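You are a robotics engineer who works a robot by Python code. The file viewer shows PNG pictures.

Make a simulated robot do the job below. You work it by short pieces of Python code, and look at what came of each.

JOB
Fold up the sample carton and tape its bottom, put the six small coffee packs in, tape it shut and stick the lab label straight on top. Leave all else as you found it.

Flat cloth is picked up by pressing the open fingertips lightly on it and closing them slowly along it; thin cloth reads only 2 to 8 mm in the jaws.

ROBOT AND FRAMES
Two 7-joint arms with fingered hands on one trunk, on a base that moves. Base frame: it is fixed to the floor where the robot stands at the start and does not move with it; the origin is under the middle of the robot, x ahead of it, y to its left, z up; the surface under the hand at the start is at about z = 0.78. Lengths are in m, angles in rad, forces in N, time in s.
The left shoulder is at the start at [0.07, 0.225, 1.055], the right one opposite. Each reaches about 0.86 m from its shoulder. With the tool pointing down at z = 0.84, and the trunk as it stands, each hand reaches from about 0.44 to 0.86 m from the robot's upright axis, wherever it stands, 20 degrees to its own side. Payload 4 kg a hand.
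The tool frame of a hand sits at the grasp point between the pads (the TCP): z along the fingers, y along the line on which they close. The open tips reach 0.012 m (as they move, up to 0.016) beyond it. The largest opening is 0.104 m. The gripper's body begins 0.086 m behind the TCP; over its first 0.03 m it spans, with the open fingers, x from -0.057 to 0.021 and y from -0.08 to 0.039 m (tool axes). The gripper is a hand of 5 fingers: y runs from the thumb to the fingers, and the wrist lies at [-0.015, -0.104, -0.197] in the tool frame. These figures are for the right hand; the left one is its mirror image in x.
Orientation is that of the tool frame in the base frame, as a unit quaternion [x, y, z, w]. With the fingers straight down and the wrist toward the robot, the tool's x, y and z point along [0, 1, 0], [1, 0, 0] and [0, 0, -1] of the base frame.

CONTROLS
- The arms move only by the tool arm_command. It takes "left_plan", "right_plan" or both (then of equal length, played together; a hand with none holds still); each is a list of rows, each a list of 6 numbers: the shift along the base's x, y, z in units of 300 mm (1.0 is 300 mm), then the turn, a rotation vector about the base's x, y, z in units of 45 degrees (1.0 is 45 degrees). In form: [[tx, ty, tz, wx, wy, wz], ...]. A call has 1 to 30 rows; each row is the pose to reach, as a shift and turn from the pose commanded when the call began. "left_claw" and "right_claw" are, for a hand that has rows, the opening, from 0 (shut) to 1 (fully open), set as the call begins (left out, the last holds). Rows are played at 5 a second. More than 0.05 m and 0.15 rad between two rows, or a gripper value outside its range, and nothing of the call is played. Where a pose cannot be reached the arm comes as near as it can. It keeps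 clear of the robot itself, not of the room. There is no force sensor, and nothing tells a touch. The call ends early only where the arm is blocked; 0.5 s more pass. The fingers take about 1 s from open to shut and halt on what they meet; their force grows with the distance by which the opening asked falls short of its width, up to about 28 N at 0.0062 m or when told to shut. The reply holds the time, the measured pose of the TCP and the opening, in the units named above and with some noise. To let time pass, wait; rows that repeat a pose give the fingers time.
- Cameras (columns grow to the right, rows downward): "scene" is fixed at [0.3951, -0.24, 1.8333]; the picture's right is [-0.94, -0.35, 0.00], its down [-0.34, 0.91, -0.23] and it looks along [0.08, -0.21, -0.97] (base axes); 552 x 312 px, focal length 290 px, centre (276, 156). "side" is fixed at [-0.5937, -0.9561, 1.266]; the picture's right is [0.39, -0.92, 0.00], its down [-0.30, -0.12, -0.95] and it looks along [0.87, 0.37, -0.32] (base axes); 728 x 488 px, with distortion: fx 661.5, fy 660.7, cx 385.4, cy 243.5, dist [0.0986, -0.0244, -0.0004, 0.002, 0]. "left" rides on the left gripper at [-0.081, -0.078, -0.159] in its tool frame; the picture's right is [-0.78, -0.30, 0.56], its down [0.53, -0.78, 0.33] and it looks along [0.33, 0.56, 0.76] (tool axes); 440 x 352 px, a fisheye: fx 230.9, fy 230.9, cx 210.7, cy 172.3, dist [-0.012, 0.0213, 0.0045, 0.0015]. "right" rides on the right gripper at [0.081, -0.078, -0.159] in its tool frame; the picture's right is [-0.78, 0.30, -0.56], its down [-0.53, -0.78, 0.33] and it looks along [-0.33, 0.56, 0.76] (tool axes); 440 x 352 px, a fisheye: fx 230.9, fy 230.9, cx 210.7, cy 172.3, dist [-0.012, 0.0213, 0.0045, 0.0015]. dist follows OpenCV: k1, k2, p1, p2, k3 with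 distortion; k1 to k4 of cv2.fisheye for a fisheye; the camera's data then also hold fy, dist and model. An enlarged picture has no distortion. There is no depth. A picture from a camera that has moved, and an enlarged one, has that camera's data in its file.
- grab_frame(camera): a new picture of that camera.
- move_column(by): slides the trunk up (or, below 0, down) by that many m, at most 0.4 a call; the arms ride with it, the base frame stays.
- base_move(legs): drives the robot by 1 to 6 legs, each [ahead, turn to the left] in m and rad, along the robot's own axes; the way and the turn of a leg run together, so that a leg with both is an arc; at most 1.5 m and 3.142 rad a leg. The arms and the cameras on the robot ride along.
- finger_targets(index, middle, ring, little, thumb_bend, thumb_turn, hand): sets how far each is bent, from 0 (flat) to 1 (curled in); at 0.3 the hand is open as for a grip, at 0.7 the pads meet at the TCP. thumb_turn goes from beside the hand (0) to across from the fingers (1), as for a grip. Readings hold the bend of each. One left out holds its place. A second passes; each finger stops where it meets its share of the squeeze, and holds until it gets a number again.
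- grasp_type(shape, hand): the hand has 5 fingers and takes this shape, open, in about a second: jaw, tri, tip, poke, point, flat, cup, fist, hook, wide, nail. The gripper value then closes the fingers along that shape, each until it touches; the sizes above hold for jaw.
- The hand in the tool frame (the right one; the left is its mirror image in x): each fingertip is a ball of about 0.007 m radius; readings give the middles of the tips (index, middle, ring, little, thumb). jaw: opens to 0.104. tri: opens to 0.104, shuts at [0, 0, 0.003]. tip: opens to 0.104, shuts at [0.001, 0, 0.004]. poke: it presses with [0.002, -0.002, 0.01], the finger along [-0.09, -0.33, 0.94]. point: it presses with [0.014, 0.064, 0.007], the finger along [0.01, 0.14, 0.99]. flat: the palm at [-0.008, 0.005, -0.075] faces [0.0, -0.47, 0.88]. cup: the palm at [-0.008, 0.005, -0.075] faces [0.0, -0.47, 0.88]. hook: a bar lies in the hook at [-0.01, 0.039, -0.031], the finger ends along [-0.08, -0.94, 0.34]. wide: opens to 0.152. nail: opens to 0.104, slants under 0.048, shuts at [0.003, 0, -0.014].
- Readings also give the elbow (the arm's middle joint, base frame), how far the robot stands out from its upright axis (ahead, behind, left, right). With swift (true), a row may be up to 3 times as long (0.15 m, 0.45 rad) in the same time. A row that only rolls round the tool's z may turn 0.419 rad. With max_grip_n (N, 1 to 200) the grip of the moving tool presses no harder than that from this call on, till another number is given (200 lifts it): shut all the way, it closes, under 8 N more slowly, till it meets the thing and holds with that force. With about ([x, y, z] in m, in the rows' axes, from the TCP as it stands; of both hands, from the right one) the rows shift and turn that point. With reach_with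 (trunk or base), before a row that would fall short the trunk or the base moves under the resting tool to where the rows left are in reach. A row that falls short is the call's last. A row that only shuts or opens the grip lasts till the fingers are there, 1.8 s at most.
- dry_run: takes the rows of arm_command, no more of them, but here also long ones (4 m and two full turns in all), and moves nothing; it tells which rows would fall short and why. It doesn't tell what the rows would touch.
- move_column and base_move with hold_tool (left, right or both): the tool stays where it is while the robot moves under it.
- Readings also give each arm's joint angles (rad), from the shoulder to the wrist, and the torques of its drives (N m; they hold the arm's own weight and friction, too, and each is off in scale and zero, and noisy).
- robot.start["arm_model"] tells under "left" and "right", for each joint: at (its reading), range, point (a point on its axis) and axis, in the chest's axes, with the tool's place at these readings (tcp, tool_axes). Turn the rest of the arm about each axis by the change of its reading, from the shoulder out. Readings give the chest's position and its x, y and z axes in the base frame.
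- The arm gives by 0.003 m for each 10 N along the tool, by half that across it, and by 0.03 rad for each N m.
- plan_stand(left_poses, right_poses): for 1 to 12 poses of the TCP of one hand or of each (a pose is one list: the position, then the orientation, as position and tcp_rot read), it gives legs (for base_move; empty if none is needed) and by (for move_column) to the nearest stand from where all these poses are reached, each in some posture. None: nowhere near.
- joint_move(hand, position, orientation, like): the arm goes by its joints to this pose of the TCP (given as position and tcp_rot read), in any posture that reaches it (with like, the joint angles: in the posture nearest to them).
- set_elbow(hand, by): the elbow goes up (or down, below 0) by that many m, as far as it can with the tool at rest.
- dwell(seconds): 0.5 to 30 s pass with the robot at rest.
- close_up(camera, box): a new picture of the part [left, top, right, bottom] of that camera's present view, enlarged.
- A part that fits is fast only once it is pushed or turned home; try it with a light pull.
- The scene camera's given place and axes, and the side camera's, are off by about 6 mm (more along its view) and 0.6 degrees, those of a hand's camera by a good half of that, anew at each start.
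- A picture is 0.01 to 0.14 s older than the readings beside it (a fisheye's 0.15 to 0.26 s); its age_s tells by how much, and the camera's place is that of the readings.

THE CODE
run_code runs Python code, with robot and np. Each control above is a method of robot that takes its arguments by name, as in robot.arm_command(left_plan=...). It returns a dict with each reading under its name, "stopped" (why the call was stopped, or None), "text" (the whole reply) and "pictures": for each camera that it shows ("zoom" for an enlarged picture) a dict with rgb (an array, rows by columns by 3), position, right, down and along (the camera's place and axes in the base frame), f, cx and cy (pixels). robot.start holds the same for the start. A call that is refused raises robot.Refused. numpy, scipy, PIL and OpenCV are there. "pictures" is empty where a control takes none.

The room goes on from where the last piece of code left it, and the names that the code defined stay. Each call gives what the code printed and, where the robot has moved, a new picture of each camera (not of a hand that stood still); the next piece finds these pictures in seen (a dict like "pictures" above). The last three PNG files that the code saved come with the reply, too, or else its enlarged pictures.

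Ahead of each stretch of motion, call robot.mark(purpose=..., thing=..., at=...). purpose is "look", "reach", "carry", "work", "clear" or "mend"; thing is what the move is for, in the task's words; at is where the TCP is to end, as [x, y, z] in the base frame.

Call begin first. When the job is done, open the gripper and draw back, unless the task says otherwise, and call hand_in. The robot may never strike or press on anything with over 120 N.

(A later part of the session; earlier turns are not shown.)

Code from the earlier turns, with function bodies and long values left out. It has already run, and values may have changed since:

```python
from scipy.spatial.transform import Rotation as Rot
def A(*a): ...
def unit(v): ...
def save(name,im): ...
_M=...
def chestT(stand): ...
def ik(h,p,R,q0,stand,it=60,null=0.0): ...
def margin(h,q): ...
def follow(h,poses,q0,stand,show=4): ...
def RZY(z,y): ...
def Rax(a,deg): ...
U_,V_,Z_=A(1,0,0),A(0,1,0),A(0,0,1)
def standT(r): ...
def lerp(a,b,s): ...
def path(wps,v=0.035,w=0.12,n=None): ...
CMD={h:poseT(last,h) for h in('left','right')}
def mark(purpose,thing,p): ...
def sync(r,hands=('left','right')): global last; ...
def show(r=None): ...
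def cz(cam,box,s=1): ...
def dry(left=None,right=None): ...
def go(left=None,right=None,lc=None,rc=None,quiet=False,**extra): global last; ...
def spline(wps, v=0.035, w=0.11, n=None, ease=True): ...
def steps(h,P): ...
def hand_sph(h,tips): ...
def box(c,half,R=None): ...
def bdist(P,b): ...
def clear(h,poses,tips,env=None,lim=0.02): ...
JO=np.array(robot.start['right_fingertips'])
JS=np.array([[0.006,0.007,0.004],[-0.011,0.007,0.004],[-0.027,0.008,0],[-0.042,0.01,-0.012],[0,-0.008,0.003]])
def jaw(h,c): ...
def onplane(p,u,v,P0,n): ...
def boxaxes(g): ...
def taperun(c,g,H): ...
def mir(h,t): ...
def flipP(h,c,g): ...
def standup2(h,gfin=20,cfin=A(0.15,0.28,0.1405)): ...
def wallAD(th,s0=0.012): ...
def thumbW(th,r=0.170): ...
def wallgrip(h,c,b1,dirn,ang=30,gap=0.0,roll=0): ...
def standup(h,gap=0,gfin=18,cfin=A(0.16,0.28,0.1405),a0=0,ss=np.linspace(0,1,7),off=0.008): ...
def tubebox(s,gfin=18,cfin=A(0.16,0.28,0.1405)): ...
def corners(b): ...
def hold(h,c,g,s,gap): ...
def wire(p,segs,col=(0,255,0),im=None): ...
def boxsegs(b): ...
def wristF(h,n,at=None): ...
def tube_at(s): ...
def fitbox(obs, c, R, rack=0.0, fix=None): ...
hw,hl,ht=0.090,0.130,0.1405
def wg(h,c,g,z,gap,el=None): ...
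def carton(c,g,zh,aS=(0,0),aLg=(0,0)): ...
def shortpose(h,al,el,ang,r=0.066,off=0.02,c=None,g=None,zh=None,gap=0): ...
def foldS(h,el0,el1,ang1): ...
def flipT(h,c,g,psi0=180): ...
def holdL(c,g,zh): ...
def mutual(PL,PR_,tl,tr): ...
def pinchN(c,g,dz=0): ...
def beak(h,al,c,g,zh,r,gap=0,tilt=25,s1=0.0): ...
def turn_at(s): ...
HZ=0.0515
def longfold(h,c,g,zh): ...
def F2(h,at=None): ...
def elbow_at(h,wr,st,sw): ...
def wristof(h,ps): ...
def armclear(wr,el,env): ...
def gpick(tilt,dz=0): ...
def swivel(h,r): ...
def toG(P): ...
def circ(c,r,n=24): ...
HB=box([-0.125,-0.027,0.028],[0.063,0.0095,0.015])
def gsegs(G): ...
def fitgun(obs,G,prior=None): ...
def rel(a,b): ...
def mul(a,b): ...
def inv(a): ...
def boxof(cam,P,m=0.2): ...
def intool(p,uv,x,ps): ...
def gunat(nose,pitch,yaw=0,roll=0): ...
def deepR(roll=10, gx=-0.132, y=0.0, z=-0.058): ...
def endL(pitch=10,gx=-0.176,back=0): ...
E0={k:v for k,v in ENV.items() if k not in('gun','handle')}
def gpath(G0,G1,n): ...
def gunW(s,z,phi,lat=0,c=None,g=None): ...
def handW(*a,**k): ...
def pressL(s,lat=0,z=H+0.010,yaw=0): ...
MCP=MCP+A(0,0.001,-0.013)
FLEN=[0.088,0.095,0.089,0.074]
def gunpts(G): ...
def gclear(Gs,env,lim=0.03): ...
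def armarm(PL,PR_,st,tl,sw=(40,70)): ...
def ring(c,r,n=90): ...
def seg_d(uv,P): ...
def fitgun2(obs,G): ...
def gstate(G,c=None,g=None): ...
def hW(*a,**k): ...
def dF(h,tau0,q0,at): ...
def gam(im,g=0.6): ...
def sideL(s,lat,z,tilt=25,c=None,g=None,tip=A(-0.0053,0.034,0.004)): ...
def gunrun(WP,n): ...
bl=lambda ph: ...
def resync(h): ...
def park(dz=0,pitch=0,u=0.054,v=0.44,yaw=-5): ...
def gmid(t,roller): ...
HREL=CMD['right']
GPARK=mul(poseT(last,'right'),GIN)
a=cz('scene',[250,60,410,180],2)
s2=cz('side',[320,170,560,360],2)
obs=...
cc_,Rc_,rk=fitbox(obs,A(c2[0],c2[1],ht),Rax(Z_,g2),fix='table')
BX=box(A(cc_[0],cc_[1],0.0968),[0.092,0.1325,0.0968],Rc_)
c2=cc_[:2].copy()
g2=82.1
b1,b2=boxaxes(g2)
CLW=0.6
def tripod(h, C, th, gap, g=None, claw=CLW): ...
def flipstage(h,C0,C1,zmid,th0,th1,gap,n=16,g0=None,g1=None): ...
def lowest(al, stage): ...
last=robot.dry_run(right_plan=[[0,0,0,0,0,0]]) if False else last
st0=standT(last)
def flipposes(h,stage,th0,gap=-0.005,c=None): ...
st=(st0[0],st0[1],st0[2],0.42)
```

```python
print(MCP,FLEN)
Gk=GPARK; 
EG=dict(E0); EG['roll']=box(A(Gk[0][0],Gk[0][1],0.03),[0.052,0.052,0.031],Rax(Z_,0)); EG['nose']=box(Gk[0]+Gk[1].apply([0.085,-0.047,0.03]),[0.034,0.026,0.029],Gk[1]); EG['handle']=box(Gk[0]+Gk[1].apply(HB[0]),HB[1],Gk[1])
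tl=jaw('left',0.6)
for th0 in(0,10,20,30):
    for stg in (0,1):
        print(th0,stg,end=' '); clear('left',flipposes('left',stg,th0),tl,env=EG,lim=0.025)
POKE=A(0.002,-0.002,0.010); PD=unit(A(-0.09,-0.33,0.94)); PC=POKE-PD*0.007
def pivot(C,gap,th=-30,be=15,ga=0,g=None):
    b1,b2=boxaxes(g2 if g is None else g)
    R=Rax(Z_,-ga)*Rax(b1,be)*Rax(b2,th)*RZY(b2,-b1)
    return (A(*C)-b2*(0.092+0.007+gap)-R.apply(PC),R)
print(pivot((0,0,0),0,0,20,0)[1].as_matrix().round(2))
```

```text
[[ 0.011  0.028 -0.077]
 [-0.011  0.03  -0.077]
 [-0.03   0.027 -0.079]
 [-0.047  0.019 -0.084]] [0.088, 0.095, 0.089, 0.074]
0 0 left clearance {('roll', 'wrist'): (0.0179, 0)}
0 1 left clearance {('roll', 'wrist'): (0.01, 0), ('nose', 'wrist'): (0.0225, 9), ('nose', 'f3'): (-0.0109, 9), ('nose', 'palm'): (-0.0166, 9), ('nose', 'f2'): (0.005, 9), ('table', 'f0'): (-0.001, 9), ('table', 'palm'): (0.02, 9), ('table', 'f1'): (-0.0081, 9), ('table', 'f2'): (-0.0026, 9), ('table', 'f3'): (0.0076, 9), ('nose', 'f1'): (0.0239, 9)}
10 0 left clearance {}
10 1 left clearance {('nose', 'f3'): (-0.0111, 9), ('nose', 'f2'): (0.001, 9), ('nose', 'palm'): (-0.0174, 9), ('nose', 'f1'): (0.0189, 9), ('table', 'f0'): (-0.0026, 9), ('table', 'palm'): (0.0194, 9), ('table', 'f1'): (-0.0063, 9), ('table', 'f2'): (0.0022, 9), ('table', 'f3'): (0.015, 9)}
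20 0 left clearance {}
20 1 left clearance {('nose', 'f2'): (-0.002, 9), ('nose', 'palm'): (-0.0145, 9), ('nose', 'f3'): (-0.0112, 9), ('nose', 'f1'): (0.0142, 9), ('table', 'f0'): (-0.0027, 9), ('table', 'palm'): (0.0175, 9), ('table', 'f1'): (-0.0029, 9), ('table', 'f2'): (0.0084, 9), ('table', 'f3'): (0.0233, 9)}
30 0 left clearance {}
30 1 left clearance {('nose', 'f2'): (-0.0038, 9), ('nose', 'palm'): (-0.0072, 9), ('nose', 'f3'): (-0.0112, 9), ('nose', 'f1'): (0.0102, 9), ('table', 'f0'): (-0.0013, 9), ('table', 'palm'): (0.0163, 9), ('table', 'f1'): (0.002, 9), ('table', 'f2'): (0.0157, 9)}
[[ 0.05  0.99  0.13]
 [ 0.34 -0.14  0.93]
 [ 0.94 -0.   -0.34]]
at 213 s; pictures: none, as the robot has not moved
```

```python
del EG['nose']
EG['roller']=box(Gk[0]+Gk[1].apply([0.1053,-0.0597,0.029]),[0.012,0.012,0.028],Gk[1]); EG['blade']=box(Gk[0]+Gk[1].apply([0.096,-0.042,0.029]),[0.006,0.012,0.028],Gk[1])
EG['strip']=box(Gk[0]+Gk[1].apply([0.066,-0.012,0.029]),[0.05,0.003,0.028],Gk[1]*Rax(Z_,-55))
def minclear(h,poses,tips,env):
    C,Rr_,tag=hand_sph(h,tips); out={}
    for p,R in poses:
        P=p+R.apply(C)
        for k,b in env.items():
            d=(bdist(P,b)-Rr_).min(); out[k]=min(out.get(k,9),round(float(d),3))
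    return {k:v for k,v in out.items() if v<0.04}
for c in((0.183,0.176),(0.21,0.15),(0.22,0.14),(0.20,0.13)):
    for th in(110,125):
        for cl in(0.5,0.6):
            print(c,th,cl,minclear('left',[tripod('left',A(c[0],c[1],0.0535+0.008),th,gp,claw=cl) for gp in(-0.005,0.02)],jaw('left',cl),EG))
st=(st0[0],st0[1],st0[2],0.45)
for th0 in(20,35):
    P=[tripod('left',A(0.183+0.03*x/90,0.176-0.03*x/90,lowest(x,1)+0.012),th0+x,-0.005) for x in range(0,91,10)]
    q,e_,_=ik('left',*P[0],last['left_joint angles'],st,it=150,null=0.15); follow('left',P,q,st,show=3)
# right pivot
for th in(-60,-40,-20):
  for be in(10,25):
    for ga in(0,20):
        P=[pivot((0.183,0.176,0.14),0,th,be,ga),pivot((0.183,0.176,0.205),0,th,be,ga),pivot((0.2,0.16,0.13),0,th,be,ga),pivot((0.21,0.145,0.06),0,th,be,ga)]
        q,e_,_=ik('right',*P[0],last['right_joint angles'],st,it=150,null=0.15); q,w_,out=follow('right',P,q,st,show=0)
        print(th,be,ga,'finger.b2 %.2f'%(P[0][1].apply(PD)@b2),round(w_,4),out[0][0].round(2),out[-1][0].round(2),'wrist',wristof('right',P[-1]).round(3))
```

```text
(0.183, 0.176) 110 0.5 {'table': 0.008, 'roller': -0.014, 'blade': 0.002, 'strip': 0.008}
(0.183, 0.176) 110 0.6 {'table': 0.006, 'roller': -0.015, 'blade': 0.002, 'strip': 0.007}
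(0.183, 0.176) 125 0.5 {'table': 0.01, 'roller': -0.007, 'blade': 0.004, 'strip': 0.009}
(0.183, 0.176) 125 0.6 {'table': 0.008, 'roller': -0.007, 'blade': 0.003, 'strip': 0.008}
(0.21, 0.15) 110 0.5 {'table': 0.008, 'roller': 0.016, 'blade': 0.033, 'strip': 0.038}
(0.21, 0.15) 110 0.6 {'table': 0.006, 'roller': 0.016, 'blade': 0.033, 'strip': 0.038}
(0.21, 0.15) 125 0.5 {'table': 0.01, 'roller': 0.018, 'blade': 0.037}
(0.21, 0.15) 125 0.6 {'table': 0.008, 'roller': 0.017, 'blade': 0.037}
(0.22, 0.14) 110 0.5 {'table': 0.008, 'roller': 0.028}
(0.22, 0.14) 110 0.6 {'table': 0.006, 'roller': 0.028}
(0.22, 0.14) 125 0.5 {'table': 0.01, 'roller': 0.031}
(0.22, 0.14) 125 0.6 {'table': 0.008, 'roller': 0.03}
(0.2, 0.13) 110 0.5 {'table': 0.008, 'roller': 0.012, 'blade': 0.034}
(0.2, 0.13) 110 0.6 {'table': 0.006, 'roller': 0.012, 'blade': 0.034, 'strip': 0.039}
(0.2, 0.13) 125 0.5 {'table': 0.01, 'roller': 0.02}
(0.2, 0.13) 125 0.6 {'table': 0.008, 'roller': 0.02}
left 0 err 0.0000 [ 0.68  0.68 -1.36  1.81  2.48  0.31  0.26] mrg 0.39 elbow [0.06 0.78 0.24] wrist [0.12 0.48 0.17]
left 3 err 0.0000 [ 1.39  0.61 -2.08  1.82  2.73  0.32  1.02] mrg 0.14 elbow [0.15 0.73 0.39] wrist [0.16 0.47 0.23]
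left 6 err 0.0001 [ 1.42  0.53 -2.07  1.6   2.41 -0.13  1.82] mrg 0.45 elbow [0.16 0.71 0.4 ] wrist [0.22 0.45 0.23]
left 9 err 0.0001 [ 1.04  0.41 -1.59  1.14  2.31 -0.79  2.02] mrg 0.55 elbow [0.13 0.68 0.29] wrist [0.28 0.43 0.17]
left 0 err 0.0000 [ 1.05  0.7  -1.75  1.85  2.64  0.39  0.59] mrg 0.22 elbow [0.12 0.77 0.31] wrist [0.13 0.48 0.2 ]
left 3 err 0.0000 [ 1.54  0.55 -2.21  1.78  2.65  0.16  1.45] mrg 0.22 elbow [0.16 0.71 0.43] wrist [0.18 0.47 0.24]
left 6 err 0.0002 [ 1.31  0.54 -1.88  1.5   2.35 -0.43  2.01] mrg 0.51 elbow [0.15 0.71 0.37] wrist [0.24 0.45 0.23]
left 9 err 0.0001 [ 0.99  0.33 -1.47  0.96  2.34 -1.05  2.13] mrg 0.52 elbow [0.12 0.65 0.28] wrist [0.3  0.43 0.16]
-60 10 0 finger.b2 0.87 0.0568 [ 0.72  0.51 -0.77  0.46 -0.25  1.76  1.65] [ 0.77  0.46 -1.09  0.22 -0.01  1.77  1.5 ] wrist [ 0.13  -0.161 -0.003]
-60 10 20 finger.b2 0.85 0.016 [ 0.3   0.6  -0.36  1.04 -0.32  1.26  1.61] [ 0.6   0.45 -0.58  0.33 -0.26  1.6   1.44] wrist [ 0.063 -0.125 -0.003]
-60 25 0 finger.b2 0.71 0.0335 [ 0.62  0.63 -0.58  0.81 -0.57  1.54  1.74] [ 0.85  0.53 -1.3   0.3  -0.04  1.66  1.43] wrist [ 0.129 -0.169  0.055]
-60 25 20 finger.b2 0.70 0.0 [ 0.27  0.73 -0.37  1.26 -0.49  1.05  1.72] [ 0.53  0.54 -0.48  0.61 -0.52  1.38  1.52] wrist [ 0.059 -0.133  0.055]
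-40 10 0 finger.b2 0.88 0.0332 [ 0.55  0.68 -0.73  0.86 -0.24  1.38  1.96] [ 0.73  0.53 -1.1   0.36 -0.    1.56  1.79] wrist [ 0.099 -0.153  0.015]
-40 10 20 finger.b2 0.89 0.0 [ 0.17  0.68 -0.35  1.27 -0.3   0.95  1.9 ] [ 0.46  0.5  -0.47  0.6  -0.31  1.31  1.76] wrist [ 0.037 -0.108  0.015]
-40 25 0 finger.b2 0.73 0.0055 [ 0.48  0.74 -0.55  1.08 -0.58  1.22  2.08] [ 0.81  0.47 -0.8   0.2  -0.52  1.59  1.76] wrist [ 0.099 -0.157  0.072]
-40 25 20 finger.b2 0.76 0.0 [ 0.17  0.82 -0.39  1.45 -0.48  0.73  2.02] [ 0.36  0.66 -0.5   0.96 -0.45  0.99  1.84] wrist [ 0.035 -0.112  0.072]
-20 10 0 finger.b2 0.89 0.0036 [ 0.48  0.82 -0.77  1.11 -0.25  1.07  2.28] [ 0.77  0.46 -0.98  0.19 -0.21  1.54  2.1 ] wrist [ 0.077 -0.145  0.043]
-20 10 20 finger.b2 0.93 0.0 [ 0.1   0.8  -0.4   1.47 -0.28  0.64  2.21] [ 0.32  0.65 -0.56  0.96 -0.22  0.92  2.07] wrist [ 0.018 -0.092  0.043]
-20 25 0 finger.b2 0.77 0.0 [ 0.43  0.88 -0.62  1.3  -0.61  0.93  2.44] [ 0.62  0.67 -0.77  0.73 -0.54  1.18  2.19] wrist [ 0.077 -0.142  0.097]
-20 25 20 finger.b2 0.82 0.0 [ 0.17  0.98 -0.53  1.63 -0.44  0.41  2.35] [ 0.32  0.81 -0.66  1.2  -0.32  0.63  2.12] wrist [ 0.02  -0.09   0.097]
at 213 s; pictures: none, as the robot has not moved
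```

```python
a=cz('scene',[112,112,214,196],2); print(a['rgb'].shape); save('o1.png',gam(a['rgb'],0.7))
s2=cz('side',[280,170,400,250],1); save('o2.png',gam(s2['rgb'],0.7))
```

```text
(624, 1104, 3)
at 215 s; pictures: o1.png, o2.png
```

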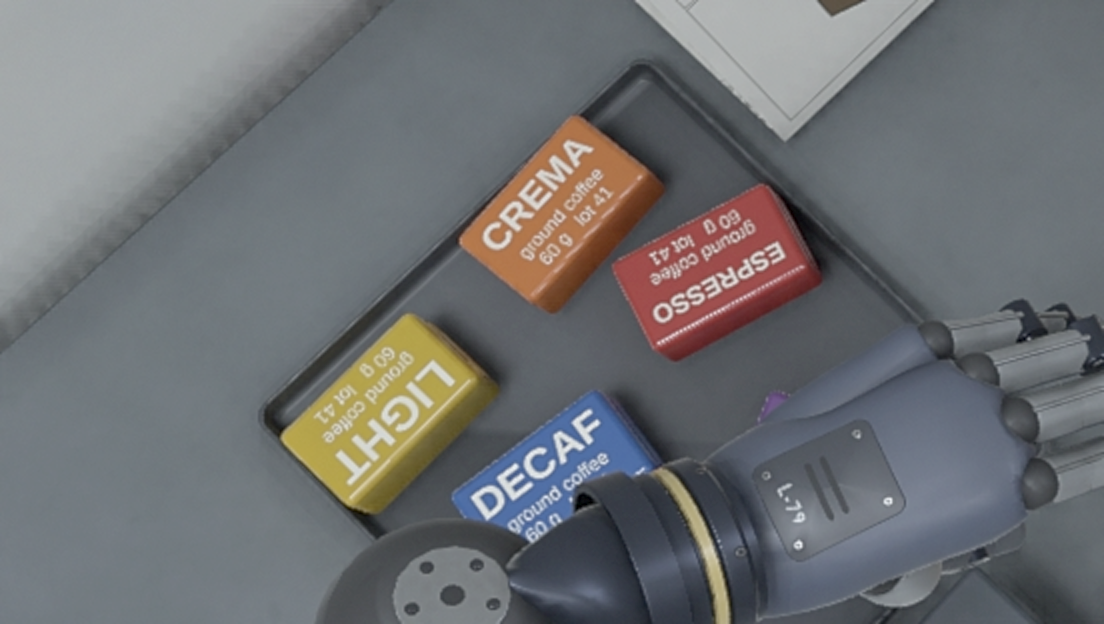

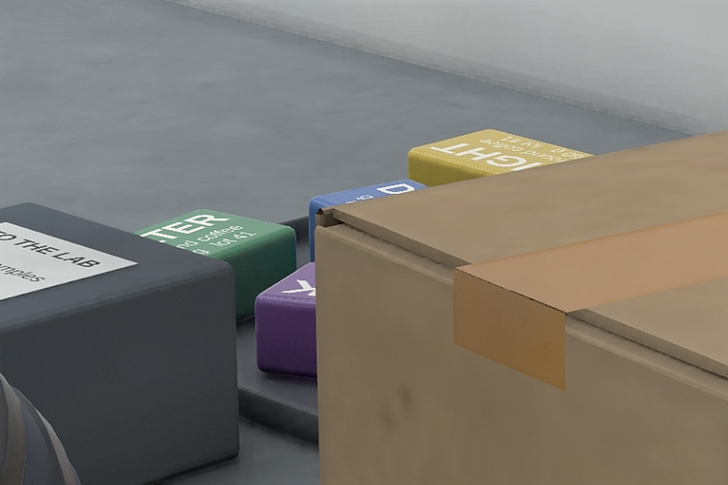

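```python
def pl(p,uv,z): return onplane(p,uv[0],uv[1],A(0,0,z),Z_)
for nm,top,bot in(('CREMA',[(455,240),(577,112)],[(667,188),(553,316)]),('ESP',[(609,265),(768,182)],[(824,277),(673,363)]),('LIGHT',[(277,436),(411,310)],[(503,388),(368,517)])):
    P=np.array([pl(a,x,0.033) for x in top]+[pl(a,x,0.005) for x in bot]); d=P[1]-P[0]+P[2]-P[3]; d[2]=0; d=unit(d); n=np.cross(Z_,d)
    print(nm,P.mean(0),'yaw',np.degrees(np.arctan2(d[1],d[0])).round(1),'len',((P[1]-P[0])@d).round(4),((P[2]-P[3])@d).round(4),'wid',((P[0]-P[3])@n).round(4),((P[1]-P[2])@n).round(4))
print(E0['tray'],E0['disp'],E0['card'])
```

```text
CREMA [0.5574 0.5908 0.019 ] yaw -85.4 len 0.0856 0.0847 wid 0.0513 0.0491
ESP [0.4785 0.5583 0.019 ] yaw -106.5 len 0.0863 0.085 wid 0.0501 0.0472
LIGHT [0.5435 0.7164 0.019 ] yaw -89.8 len 0.0851 0.0881 wid 0.0493 0.0494
(array([0.447, 0.635, 0.004]), array([0.15 , 0.132, 0.006]), Rotation.from_matrix(array([[1., 0., 0.],
                            [0., 1., 0.],
                            [0., 0., 1.]]))) (array([0.215, 0.632, 0.036]), array([0.063, 0.06 , 0.037]), Rotation.from_matrix(array([[1., 0., 0.],
                            [0., 1., 0.],
                            [0., 0., 1.]]))) (array([0.587, 0.277, 0.133]), array([0.003, 0.211, 0.151]), Rotation.from_matrix(array([[ 0.866,  0.   ,  0.5  ],
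                            [ 0.   ,  1.   ,  0.   ],
                            [-0.5  ,  0.   ,  0.866]])))
at 215 s; pictures: none, as the robot has not moved
```

```python
cF=A(0.215,0.145); gF=82.0; ZT=0.103
def placepose(s,lat,zb,tau,sig,c=None,g=None,grip=0.02,xo=0.006):
    # s forward, lat left; zb: height of the pack's lowest edge; pack held square to the tool
    c=cF if c is None else c; b1,b2=boxaxes(gF if g is None else g); f=-b1
    R=Rax(f,-sig)*Rax(b2,-tau)*RZY(-Z_,f)
    pc=A(xo,0,0.004+grip-0.015); K=np.array([[i*0.0425,j*0.025,k*0.015] for i in(-1,1) for j in(-1,1) for k in(-1,1)])
    low=R.apply(K)[:,2].min()
    return (A(c[0],c[1],zb-low)+f*s+b2*lat-R.apply(pc),R)
print(wristof('left',placepose(0,0,0.008,-15,0)),wristof('left',placepose(0,0,0.008,0,10)))
CE=carton(cF,gF,ZT); tl=jaw('left',0.58)
def mc(h,ps,tips,env):
    C,Rr_,tag=hand_sph(h,tips); P=ps[0]+ps[1].apply(C); best=(9,)
    for k,b in env.items():
        d=bdist(P,b)-Rr_; j=d.argmin()
        if d[j]<best[0]: best=(round(float(d[j]),4),k,tag[j])
    return best
for s in(0.06,0.0,-0.06,-0.075):
    for lat in(-0.044,0.044):
        res=[(mc('left',placepose(s,lat,0.008,t,sg),tl,CE),t,sg) for t in(0,-5,-10,-15,-20,-25) for sg in(-15,-10,-5,0,5,10,15)]
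        res.sort(key=lambda x:-(min(x[0][0],0.008)-0.0001*(abs(x[1])+abs(x[2])))); print(s,lat,res[:2])
```

```text
[0.1696 0.1605 0.2549] [0.1182 0.2037 0.2315]
0.06 -0.044 [((0.0064, 'wallR', 'f1'), 0, 10), ((0.0064, 'wallR', 'f1'), 0, 15)]
0.06 0.044 [((-0.0025, 'flapF', 'palm'), 0, -5), ((-0.0026, 'flapF', 'palm'), -5, -5)]
0.0 -0.044 [((0.011, 'flapN', 'cam'), -5, 5), ((0.013, 'flapL', 'wrist'), -5, 10)]
0.0 0.044 [((0.0026, 'wallF', 'f3'), -25, -10), ((0.0008, 'flapN', 'cam'), -20, -10)]
-0.06 -0.044 [((0.0125, 'flapN', 'palm'), -20, 0), ((0.0172, 'flapL', 'wrist'), -20, 5)]
-0.06 0.044 [((0.0026, 'wallF', 'f3'), -25, -10), ((0.0008, 'flapN', 'cam'), -20, -10)]
-0.075 -0.044 [((0.0125, 'flapN', 'palm'), -25, 0), ((0.0152, 'wallL', 'thumb'), -25, 5)]
-0.075 0.044 [((0.0026, 'wallF', 'f3'), -25, -10), ((0.0008, 'flapN', 'cam'), -20, -10)]
at 215 s; pictures: none, as the robot has not moved
```

```python
for xo in(0.016,0.024):
  for s in(0.06,0.0,-0.07):
    res=[(mc('left',placepose(s,0.044,0.008,t,sg,xo=xo),tl,CE),t,sg) for t in(0,-5,-10,-15,-20,-25) for sg in(-15,-10,-5,0,5,10,15)]
    res.sort(key=lambda x:-(min(x[0][0],0.008)-0.0001*(abs(x[1])+abs(x[2])))); print(xo,s,res[:3])
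def moved(st,turn,ahead,z): return (st[0]+ahead*np.cos(st[2]+np.radians(turn)/2),st[1]+ahead*np.sin(st[2]+np.radians(turn)/2),st[2]+np.radians(turn),z)
def pickpose(c,yaw,tau=0,xo=0.006,grip=0.02,dz=0,zt=0.004,sig=0):
    f=Rax(Z_,yaw).apply(U_); l=np.cross(Z_,f); R=Rax(f,-sig)*Rax(l,-tau)*RZY(-Z_,f)
    return (A(c[0],c[1],zt+grip+dz)-R.apply([xo,0,0.004]),R)
def tryset(h,P,st,q0):
    q,e_,_=ik(h,*P[0],q0,st,it=150,null=0.15); q,w_,out=follow(h,P,q,st,show=0); return round(max(w_,e_),3),round(min(margin(h,x[0]).min() for x in out),2),q
qL=last['left_joint angles']; qR=last['right_joint angles']
FL1=[tripod('left',A(0.183+0.017*x/90,0.176-0.016*x/90,lowest(x,0)+0.012),10+x,-0.005) for x in range(0,91,15)]
FL2=[tripod('left',A(0.2+0.015*x/90,0.16-0.015*x/90,lowest(x,1)+0.012),25+x,-0.005) for x in range(0,91,15)]
PV=[pivot(C,0,-10,15,22) for C in((0.183,0.176,0.14),(0.19,0.17,0.205),(0.2,0.16,0.13),(0.215,0.145,0.06))]
PK=[pickpose((0.557,0.59),4),pickpose((0.543,0.716),0),pickpose((0.35,0.72),-90),pickpose((0.37,0.6),-25)]
PLc=[placepose(0.06,-0.044,0.008,-5,10),placepose(0.06,0.044,0.008,-15,0,xo=0.022),placepose(-0.07,-0.044,0.008,-20,0),placepose(-0.07,0.044,0.008,-20,0,xo=0.022),placepose(0.06,-0.044,0.22,-5,10)]
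for turn,ah in((0,0),(0,0.04),(-8,0.04),(-15,0.04),(-22,0.04)):
    for z in(0.40,0.45,0.5):
        st=moved(st0,turn,ah,z); f1=tryset('left',FL1+FL1[::-1]+FL2,st,qL)
        print(turn,ah,z,'flip',f1[:2],'piv',tryset('right',PV,st,qR)[:2],'pick',tryset('left',PK,st,f1[2])[:2],'place',tryset('left',PLc,st,f1[2])[:2])
```

```text
0.016 0.06 [((-0.0015, 'flapF', 'palm'), 0, 0), ((-0.0003, 'wallR', 'f1'), -10, -5), ((-0.0015, 'flapF', 'palm'), -5, 0)]
0.016 0.0 [((0.0066, 'flapF', 'palm'), -20, -5), ((0.0063, 'flapF', 'palm'), -25, -5), ((0.0051, 'flapN', 'cam'), -15, -5)]
0.016 -0.07 [((0.0066, 'flapF', 'palm'), -20, -5), ((0.0063, 'flapF', 'palm'), -25, -5), ((-0.0015, 'flapF', 'palm'), -20, 0)]
0.024 0.06 [((0.0028, 'wallR', 'f1'), -5, 0), ((0.0012, 'flapN', 'cam'), 0, 0), ((-0.0003, 'wallR', 'f1'), -10, 0)]
0.024 0.0 [((0.0065, 'flapF', 'palm'), -10, 0), ((0.0055, 'flapN', 'cam'), -5, 0), ((0.0065, 'flapF', 'palm'), -15, 0)]
0.024 -0.07 [((0.0065, 'flapF', 'palm'), -20, 0), ((0.0075, 'flapN', 'cam'), -25, -5), ((0.0065, 'flapF', 'palm'), -25, 0)]
0 0 0.4 flip (np.float64(0.0), np.float64(0.07)) piv (np.float64(0.0), np.float64(0.52)) pick (np.float64(0.0), np.float64(0.34)) place (np.float64(0.0), np.float64(0.03))
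0 0 0.45 flip (np.float64(0.0), np.float64(0.09)) piv (np.float64(0.0), np.float64(0.57)) pick (np.float64(0.009), np.float64(0.09)) place (np.float64(0.005), np.float64(0.02))
0 0 0.5 flip (np.float64(0.0), np.float64(0.16)) piv (np.float64(0.0), np.float64(0.62)) pick (np.float64(0.026), np.float64(0.1)) place (np.float64(0.028), np.float64(0.02))
0 0.04 0.4 flip (np.float64(0.0), np.float64(0.1)) piv (np.float64(0.0), np.float64(0.53)) pick (np.float64(0.0), np.float64(0.74)) place (np.float64(0.0), np.float64(0.08))
0 0.04 0.45 flip (np.float64(0.0), np.float64(0.09)) piv (np.float64(0.0), np.float64(0.63)) pick (np.float64(0.0), np.float64(0.67)) place (np.float64(0.0), np.float64(0.06))
0 0.04 0.5 flip (np.float64(0.0), np.float64(0.12)) piv (np.float64(0.0), np.float64(0.71)) pick (np.float64(0.0), np.float64(0.37)) place (np.float64(0.001), np.float64(0.02))
-8 0.04 0.4 flip (np.float64(0.0), np.float64(0.04)) piv (np.float64(0.0), np.float64(0.41)) pick (np.float64(0.0), np.float64(0.48)) place (np.float64(0.0), np.float64(0.26))
-8 0.04 0.45 flip (np.float64(0.0), np.float64(0.08)) piv (np.float64(0.0), np.float64(0.47)) pick (np.float64(0.0), np.float64(0.48)) place (np.float64(0.0), np.float64(0.25))
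-8 0.04 0.5 flip (np.float64(0.0), np.float64(0.07)) piv (np.float64(0.0), np.float64(0.53)) pick (np.float64(0.0), np.float64(0.7)) place (np.float64(0.0), np.float64(0.22))
-15 0.04 0.4 flip (np.float64(0.03), np.float64(0.02)) piv (np.float64(0.0), np.float64(0.3)) pick (np.float64(0.0), np.float64(0.34)) place (np.float64(0.0), np.float64(0.32))
-15 0.04 0.45 flip (np.float64(0.0), np.float64(0.05)) piv (np.float64(0.0), np.float64(0.33)) pick (np.float64(0.039), np.float64(0.02)) place (np.float64(0.0), np.float64(0.42))
-15 0.04 0.5 flip (np.float64(0.0), np.float64(0.09)) piv (np.float64(0.0), np.float64(0.4)) pick (np.float64(0.0), np.float64(0.38)) place (np.float64(0.0), np.float64(0.39))
-22 0.04 0.4 flip (np.float64(0.03), np.float64(0.02)) piv (np.float64(0.0), np.float64(0.29)) pick (np.float64(0.0), np.float64(0.55)) place (np.float64(0.0), np.float64(0.25))
-22 0.04 0.45 flip (np.float64(0.004), np.float64(0.02)) piv (np.float64(0.0), np.float64(0.22)) pick (np.float64(0.0), np.float64(0.37)) place (np.float64(0.0), np.float64(0.29))
-22 0.04 0.5 flip (np.float64(0.0), np.float64(0.09)) piv (np.float64(0.0), np.float64(0.28)) pick (np.float64(0.0), np.float64(0.75)) place (np.float64(0.0), np.float64(0.56))
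at 215 s; pictures: none, as the robot has not moved
```

```python
def tapeset(c,g,zt):
    W_=[(-0.1445,zt-0.03,100),(-0.1445,zt,100),(-0.13,zt+0.012,90),(-0.05,zt+0.012,65),(0.05,zt+0.012,48),(0.13,zt+0.012,45),(0.1445,zt-0.01,45),(0.1445,zt-0.05,64)]
    return [handW(s,z,ph,0,c=c,g=g) for s,z,ph in W_]
TS=tapeset(cF,gF,0.1045)
for turn,ah in((0,0.035),(-5,0.035),(-8,0.035)):
    for z in(0.42,0.46,0.52,0.58):
        st=moved(st0,turn,ah,z); rp=tryset('right',[HREL,(HREL[0]-HREL[1].apply([0,0,0.1]),HREL[1])],st,qR)
        print(turn,ah,z,'repick',rp[:2],'tape',tryset('right',path([HREL,(HREL[0]+A(0,0,0.2),HREL[1]),(TS[0][0]+A(0,0,0.1),TS[0][1])],v=0.1,w=0.4)+TS,st,qR)[:2],'place',tryset('left',PLc,st,tryset('left',FL2,st,qL)[2])[:2])
st=moved(st0,-5,0.035,0.46); q=tryset('right',path([HREL,(HREL[0]+A(0,0,0.2),HREL[1]),(TS[0][0]+A(0,0,0.1),TS[0][1])],v=0.1,w=0.4),st,qR)[2]; follow('right',TS,q,st,show=1);
```

```text
0 0.035 0.42 repick (np.float64(0.0), np.float64(0.27)) tape (np.float64(0.0), np.float64(0.05)) place (np.float64(0.0), np.float64(0.06))
0 0.035 0.46 repick (np.float64(0.0), np.float64(0.38)) tape (np.float64(0.0), np.float64(0.13)) place (np.float64(0.0), np.float64(0.04))
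0 0.035 0.52 repick (np.float64(0.0), np.float64(0.57)) tape (np.float64(0.0), np.float64(0.26)) place (np.float64(0.007), np.float64(0.02))
0 0.035 0.58 repick (np.float64(0.0), np.float64(0.73)) tape (np.float64(0.0), np.float64(0.41)) place (np.float64(0.045), np.float64(0.02))
-5 0.035 0.42 repick (np.float64(0.0), np.float64(0.33)) tape (np.float64(0.0), np.float64(0.12)) place (np.float64(0.0), np.float64(0.18))
-5 0.035 0.46 repick (np.float64(0.0), np.float64(0.43)) tape (np.float64(0.0), np.float64(0.18)) place (np.float64(0.0), np.float64(0.16))
-5 0.035 0.52 repick (np.float64(0.0), np.float64(0.62)) tape (np.float64(0.0), np.float64(0.22)) place (np.float64(0.0), np.float64(0.11))
-5 0.035 0.58 repick (np.float64(0.0), np.float64(0.68)) tape (np.float64(0.0), np.float64(0.37)) place (np.float64(0.009), np.float64(0.02))
-8 0.035 0.42 repick (np.float64(0.0), np.float64(0.36)) tape (np.float64(0.0), np.float64(0.15)) place (np.float64(0.0), np.float64(0.26))
-8 0.035 0.46 repick (np.float64(0.0), np.float64(0.46)) tape (np.float64(0.0), np.float64(0.16)) place (np.float64(0.0), np.float64(0.24))
-8 0.035 0.52 repick (np.float64(0.0), np.float64(0.65)) tape (np.float64(0.0), np.float64(0.19)) place (np.float64(0.0), np.float64(0.19))
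-8 0.035 0.58 repick (np.float64(0.0), np.float64(0.64)) tape (np.float64(0.0), np.float64(0.21)) place (np.float64(0.0), np.float64(0.06))
right 0 err 0.0000 [ 1.01  0.31 -1.04  1.   -0.01  0.17  2.42] mrg 0.58 elbow [-0.04  0.02  0.3 ] wrist [0.27 0.06 0.28]
right 1 err 0.0000 [ 1.08  0.35 -1.1   1.06  0.11  0.11  2.39] mrg 0.61 elbow [-0.04  0.01  0.32] wrist [0.27 0.06 0.31]
right 2 err 0.0000 [ 0.86  0.4  -0.86  1.33  0.1   0.1   2.15] mrg 0.81 elbow [-0.08  0.    0.27] wrist [0.22 0.07 0.3 ]
right 3 err 0.0000 [ 0.25  0.42 -0.46  1.84 -0.05  0.4   1.82] mrg 0.68 elbow [-0.23  0.04  0.17] wrist [0.07 0.09 0.24]
right 4 err 0.0000 [-0.22  0.46 -0.31  2.06 -0.09  0.85  1.59] mrg 0.46 elbow [-0.36  0.08  0.16] wrist [-0.05  0.11  0.18]
right 5 err 0.0000 [-0.52  0.52 -0.24  2.19 -0.08  1.03  1.48] mrg 0.33 elbow [-0.44  0.09  0.2 ] wrist [-0.13  0.12  0.17]
right 6 err 0.0000 [-0.56  0.53 -0.26  2.13 -0.07  1.11  1.44] mrg 0.38 elbow [-0.45  0.09  0.21] wrist [-0.15  0.12  0.15]
right 7 err 0.0000 [-0.45  0.57 -0.29  2.18  0.    0.69  1.57] mrg 0.34 elbow [-0.43  0.07  0.2 ] wrist [-0.12  0.12  0.17]
at 215 s; pictures: none, as the robot has not moved
```

```python
def ride(ps,stA,stB):
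    # pose that becomes ps when the robot goes from stA to stB
    cA,RA=chestT(stA); cB,RB=chestT(stB); R=Rot.from_matrix(RA@RB.T); return (cA+R.apply(ps[0]-cB),R*ps[1])
st0=standT(last); stN=moved(st0,-6,0.035,0.47)
C0=A(c2[0],c2[1],0.1405)
preL=tripod('left',C0,10,0.035); preR=pivot(C0,0.04,-10,15,22)
upL=ride(preL,st0,stN); upR=ride(preR,st0,stN); print(upL[0],upR[0])
p,R=CMD['right']; zt=R.apply([0,0,1])
w1=(p-zt*0.05,R); w2=(p-zt*0.115+A(-0.005,0,0.005),R); w3=(A(-0.07,0.30,0.20),lerp((p,R),upR,0.35)[1]); w4=(A(0.03,0.16,0.295),lerp((p,R),upR,0.75)[1])
PR=spline([CMD['right'],w1,w2,w3,w4,upR],v=0.04,w=0.12); n=len(PR); print(n,steps('right',PR))
PL=spline([CMD['left'],upL],n=n); print(steps('left',PL))
CEn={'carton':BX}; EA=dict(EG); EA.update(CEn)
clear('right',PR,jaw('right',1.0),env=EA,lim=0.03); clear('left',PL,jaw('left',0.6),env=EA,lim=0.03); mutual(PL,PR,jaw('left',0.6),jaw('right',1.0))
dry(PL,PR)
q,w_,out=follow('right',PR,qR,st0,show=4); print(min(armclear(o[2][5],o[2][3],CEn) for o in out))
q,w_,out=follow('left',PL,qL,st0,show=4)
e=cz('left',[261,99,404,253],2); save('o3.png',gam(e['rgb'],0.7)); s2=cz('side',[150,215,350,348],1); save('o2.png',wire(s2,gsegs(GPARK),im=gam(s2['rgb'],0.7)))
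```

```text
[0.1792 0.3712 0.3082] [0.1677 0.0912 0.3013]
23 (np.float64(0.0328), 0.128)
(np.float64(0.0085), 0.115)
right clearance {('roll', 'palm'): (0.024, 0), ('handle', 'f0'): (0.0123, 0), ('handle', 'palm'): (0.0178, 0), ('handle', 'f1'): (0.0192, 0), ('handle', 'f2'): (0.0196, 0), ('handle', 'f3'): (0.019, 0)}
left clearance {}
hand to hand (0.229, 12)
every row is in reach
left fingertips at the last pose, as now bent (base frame): [[0.49, -0.464, 1.092], [0.486, -0.462, 1.075], [0.486, -0.459, 1.059], [0.491, -0.447, 1.044], [0.424, -0.433, 1.098]]
right fingertips at the last pose, as now bent (base frame): [[0.388, -0.734, 1.096], [0.388, -0.739, 1.08], [0.386, -0.746, 1.066], [0.369, -0.762, 1.055], [0.302, -0.657, 1.071]]
right 0 err 0.0000 [ 0.15  0.24 -1.05  1.07 -1.46  0.98  1.05] mrg 0.64 elbow [-0.24  0.13  0.31] wrist [-0.04  0.26  0.12]
right 4 err 0.0000 [ 0.16  0.54 -1.06  1.57 -1.43  0.97  1.36] mrg 0.94 elbow [-0.27  0.04  0.35] wrist [-0.04  0.21  0.22]
right 8 err 0.0000 [ 0.03  0.77 -0.86  1.73 -1.02  0.95  1.47] mrg 0.78 elbow [-0.32 -0.01  0.39] wrist [-0.07  0.12  0.25]
right 12 err 0.0000 [-0.12  0.97 -0.65  1.79 -0.55  0.9   1.59] mrg 0.72 elbow [-0.36 -0.05  0.43] wrist [-0.1   0.03  0.28]
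right 16 err 0.0000 [-0.1   1.06 -0.56  1.74 -0.2   0.78  1.81] mrg 0.77 elbow [-0.36 -0.07  0.46] wrist [-0.09 -0.03  0.31]
right 20 err 0.0000 [ 0.15  1.02 -0.7   1.61 -0.03  0.57  2.04] mrg 0.91 elbow [-0.31 -0.07  0.45] wrist [-0.04 -0.05  0.32]
right 22 err 0.0000 [ 0.3   0.99 -0.81  1.53  0.03  0.48  2.13] mrg 0.87 elbow [-0.28 -0.07  0.45] wrist [-0.   -0.05  0.32]
(0.052, 'carton')
left 0 err 0.0000 [ 0.74  0.98 -1.08  1.44  2.35 -1.14 -1.63] mrg 0.51 elbow [0.05 0.86 0.49] wrist [0.29 0.68 0.4 ]
left 4 err 0.0001 [ 0.52  0.88 -0.78  1.41  2.31 -1.16 -1.38] mrg 0.55 elbow [0.03 0.84 0.45] wrist [0.28 0.68 0.37]
left 8 err 0.0001 [ 0.29  0.73 -0.49  1.44  2.25 -1.09 -1.05] mrg 0.61 elbow [-0.01  0.82  0.4 ] wrist [0.25 0.68 0.34]
left 12 err 0.0000 [ 0.07  0.57 -0.27  1.56  2.13 -0.93 -0.67] mrg 0.73 elbow [-0.07  0.79  0.35] wrist [0.2  0.66 0.31]
left 16 err 0.0000 [-0.09  0.42 -0.2   1.72  1.95 -0.69 -0.26] mrg 0.80 elbow [-0.13  0.77  0.33] wrist [0.14 0.62 0.3 ]
left 20 err 0.0000 [-0.17  0.39 -0.28  1.85  1.7  -0.4   0.21] mrg 0.66 elbow [-0.16  0.77  0.33] wrist [0.1  0.59 0.31]
left 22 err 0.0000 [-0.18  0.42 -0.35  1.9   1.47 -0.27  0.55] mrg 0.61 elbow [-0.16  0.77  0.33] wrist [0.08 0.57 0.31]
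at 219 s; pictures: scene, right, side, o3.png, o2.png
```

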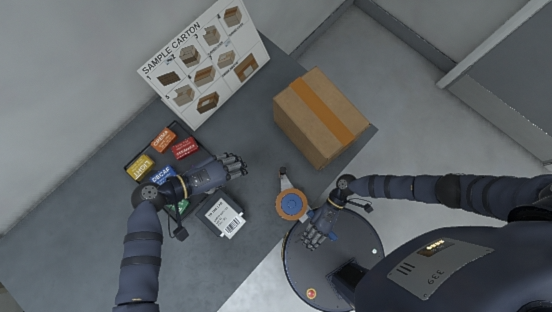

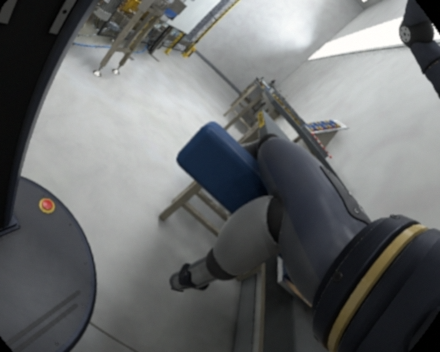

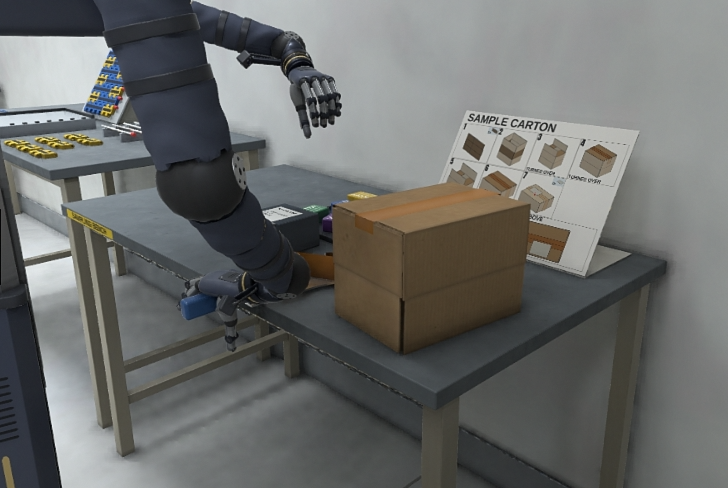

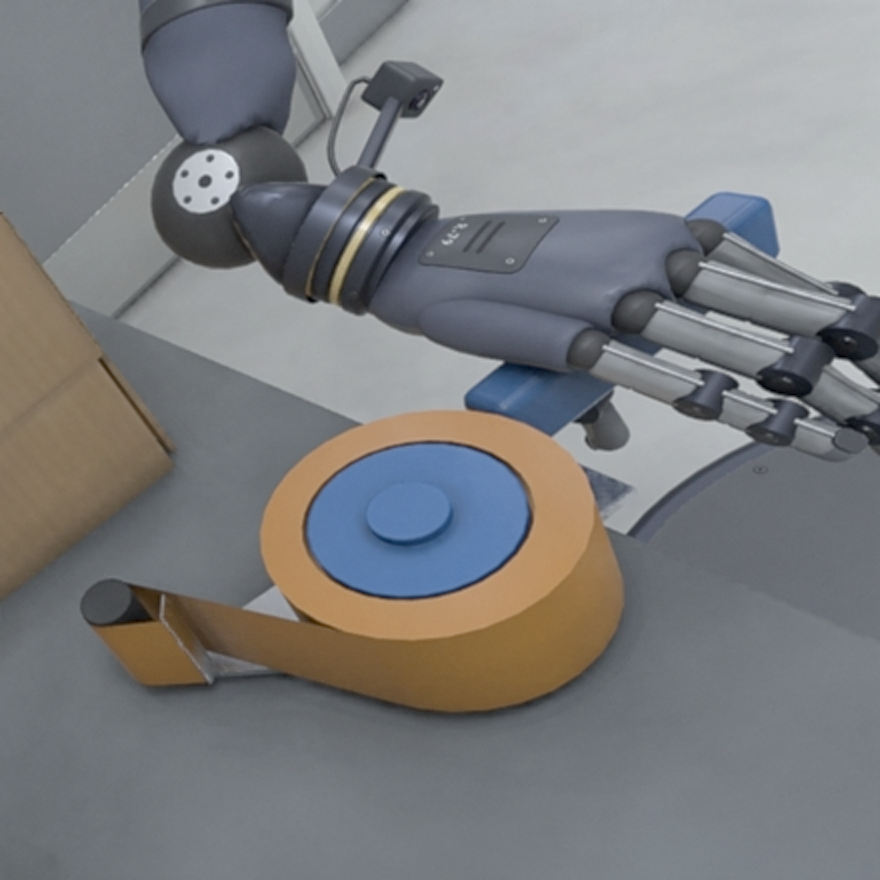

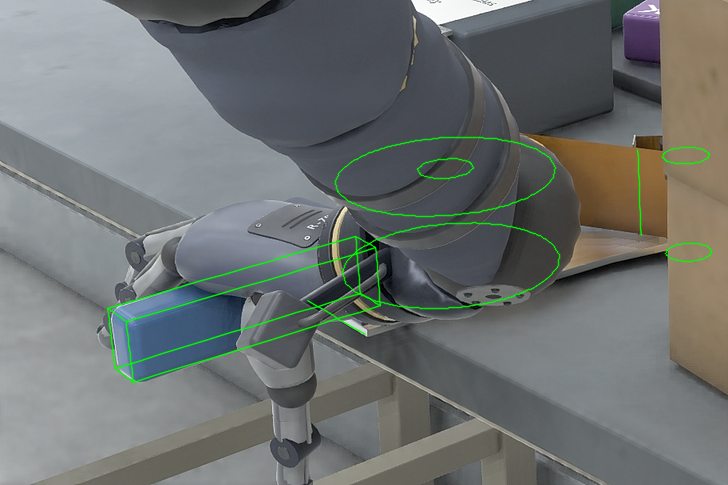

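```python
go(right=PR[:4],quiet=True)
mark('reach','sample carton',preR[0])
PL=spline([CMD['left'],upL],n=len(PR)-4); print(steps('left',PL))
go(PL,PR[4:],lc=0.6)
a=cz('scene',[200,140,384,244],1); save('o1.png',wire(a,gsegs(GPARK),im=gam(a['rgb'],0.7)))
s2=cz('side',[150,215,350,348],1); save('o2.png',wire(s2,gsegs(GPARK),im=gam(s2['rgb'],0.7)))
```

```text
(np.float64(0.0103), 0.139)
t 226.3 stopped None stand [-0.285  0.442 -0.276  0.631]
left p [0.1769 0.3696 0.3118] dp [-2.3 -1.7  3.6] dR [ 0.1 -0.4  0.2] w 0.0603 jaw [0.46, 0.46, 0.46, 0.46, 0.48, 1.0] 
   q [-0.042, 0.649, -0.628, 1.923, 2.492, 0.023, -0.3] tau [5.99, 7.15, 4.47, 6.02, -0.15, -0.38, -0.14] elbow [-0.1   0.82  0.36]
right p [0.1674 0.0899 0.3019] dp [-0.3 -1.3  0.6] dR [ 0.2 -0.  -0. ] w 0.0953 jaw [0.3, 0.3, 0.3, 0.3, 0.35, 0.97] 
   q [0.166, 0.899, -0.559, 1.539, -0.351, 0.494, 2.421] tau [6.22, 14.23, 8.55, 4.88, 0.45, 0.3, -0.13] elbow [-0.3  -0.05  0.42]
at 227 s; pictures: scene, right, left, side, o1.png, o2.png
```

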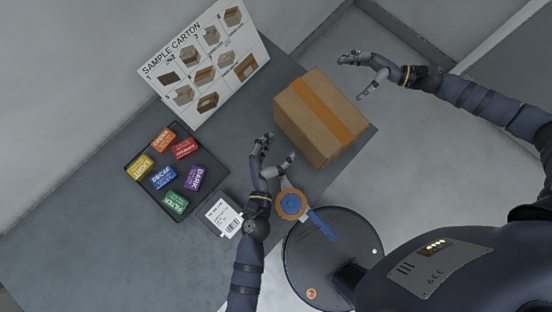

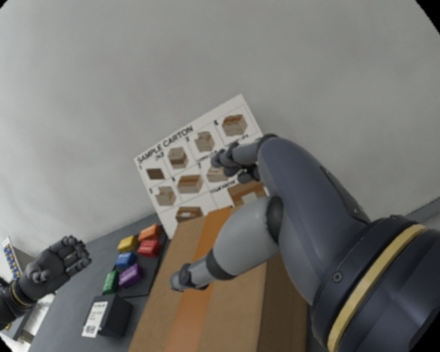

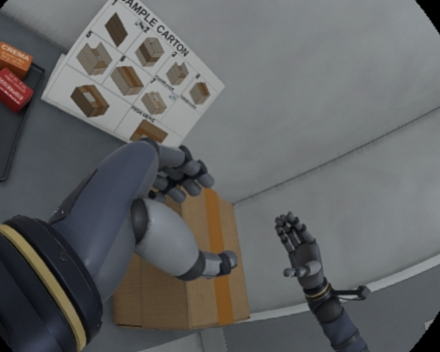

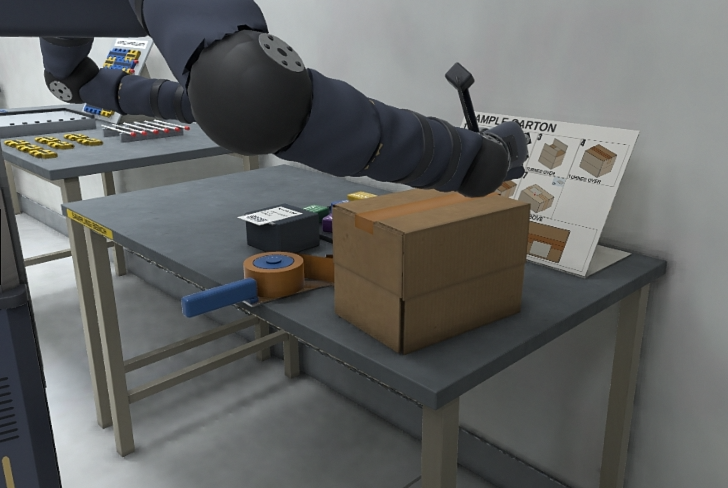

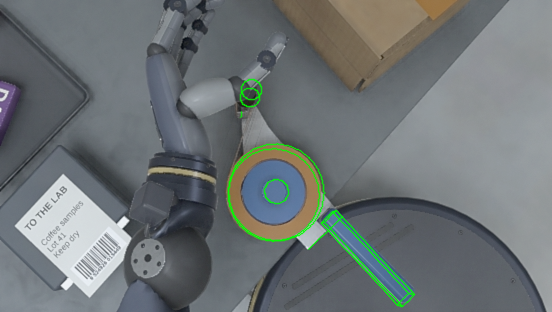

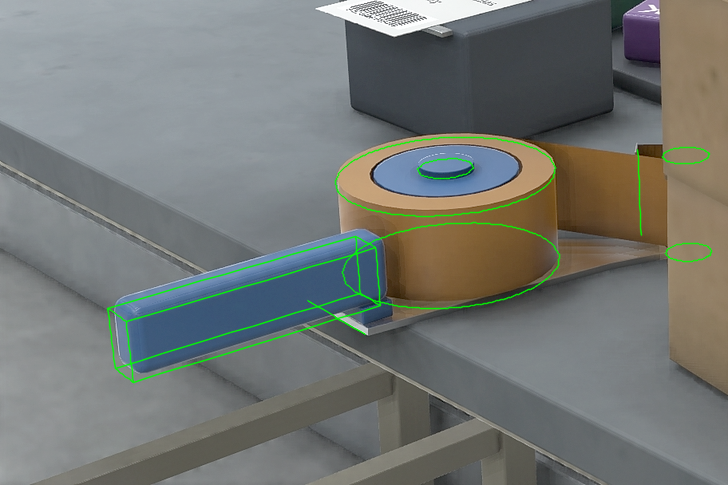

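```python
pk_a=cz('scene',[112,112,222,228],2); save('o1.png',gam(pk_a['rgb'],0.7)); print(pk_a['rgb'].shape)
pk_r=cz('right',[60,215,180,345],2); save('o2.png',gam(pk_r['rgb'],0.7))
last=robot.grasp_type(shape='poke',hand='right')
r=robot.base_move(legs=[[0.035,float(np.radians(-6))]]); sync(r); show(); print(stN); print(np.array(last['right_fingertips']))
print(CMD['left'][0]-preL[0],CMD['right'][0]-preR[0])
```

```text
(624, 1104, 3)
t 232.9 stopped None stand [-0.252  0.43  -0.382  0.63 ]
left p [0.1989 0.3085 0.3108] dp [0. 0. 0.] dR [0. 0. 0.] w 0.0603 jaw [0.46, 0.46, 0.46, 0.46, 0.48, 1.0] 
   q [-0.042, 0.648, -0.63, 1.923, 2.491, 0.023, -0.302] tau [5.79, 6.89, 4.06, 6.11, -0.11, -0.37, -0.1] elbow [-0.03  0.79  0.36]
right p [0.1621 0.0341 0.3017] dp [0. 0. 0.] dR [0. 0. 0.] w 0.0002 poke [0.71, 0.93, 0.95, 0.96, 1.0, 1.0] 
   q [0.166, 0.899, -0.559, 1.541, -0.351, 0.492, 2.417] tau [6.64, 14.07, 7.88, 4.78, 0.46, 0.36, 0.01] elbow [-0.32 -0.06  0.42]
(np.float64(-0.2529898495039481), np.float64(0.4312362875798506), np.float64(-0.38083465075714373), 0.47)
[[ 0.0012  0.0005  0.0032]
 [-0.0094 -0.0031 -0.0462]
 [-0.0253 -0.0072 -0.0555]
 [-0.0377 -0.009  -0.0609]
 [ 0.006  -0.0022 -0.0414]]
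[-0.0035 -0.0031  0.1651] [ 0.0005 -0.0003  0.1629]
at 233 s; pictures: scene, right, left, side, o1.png, o2.png
```

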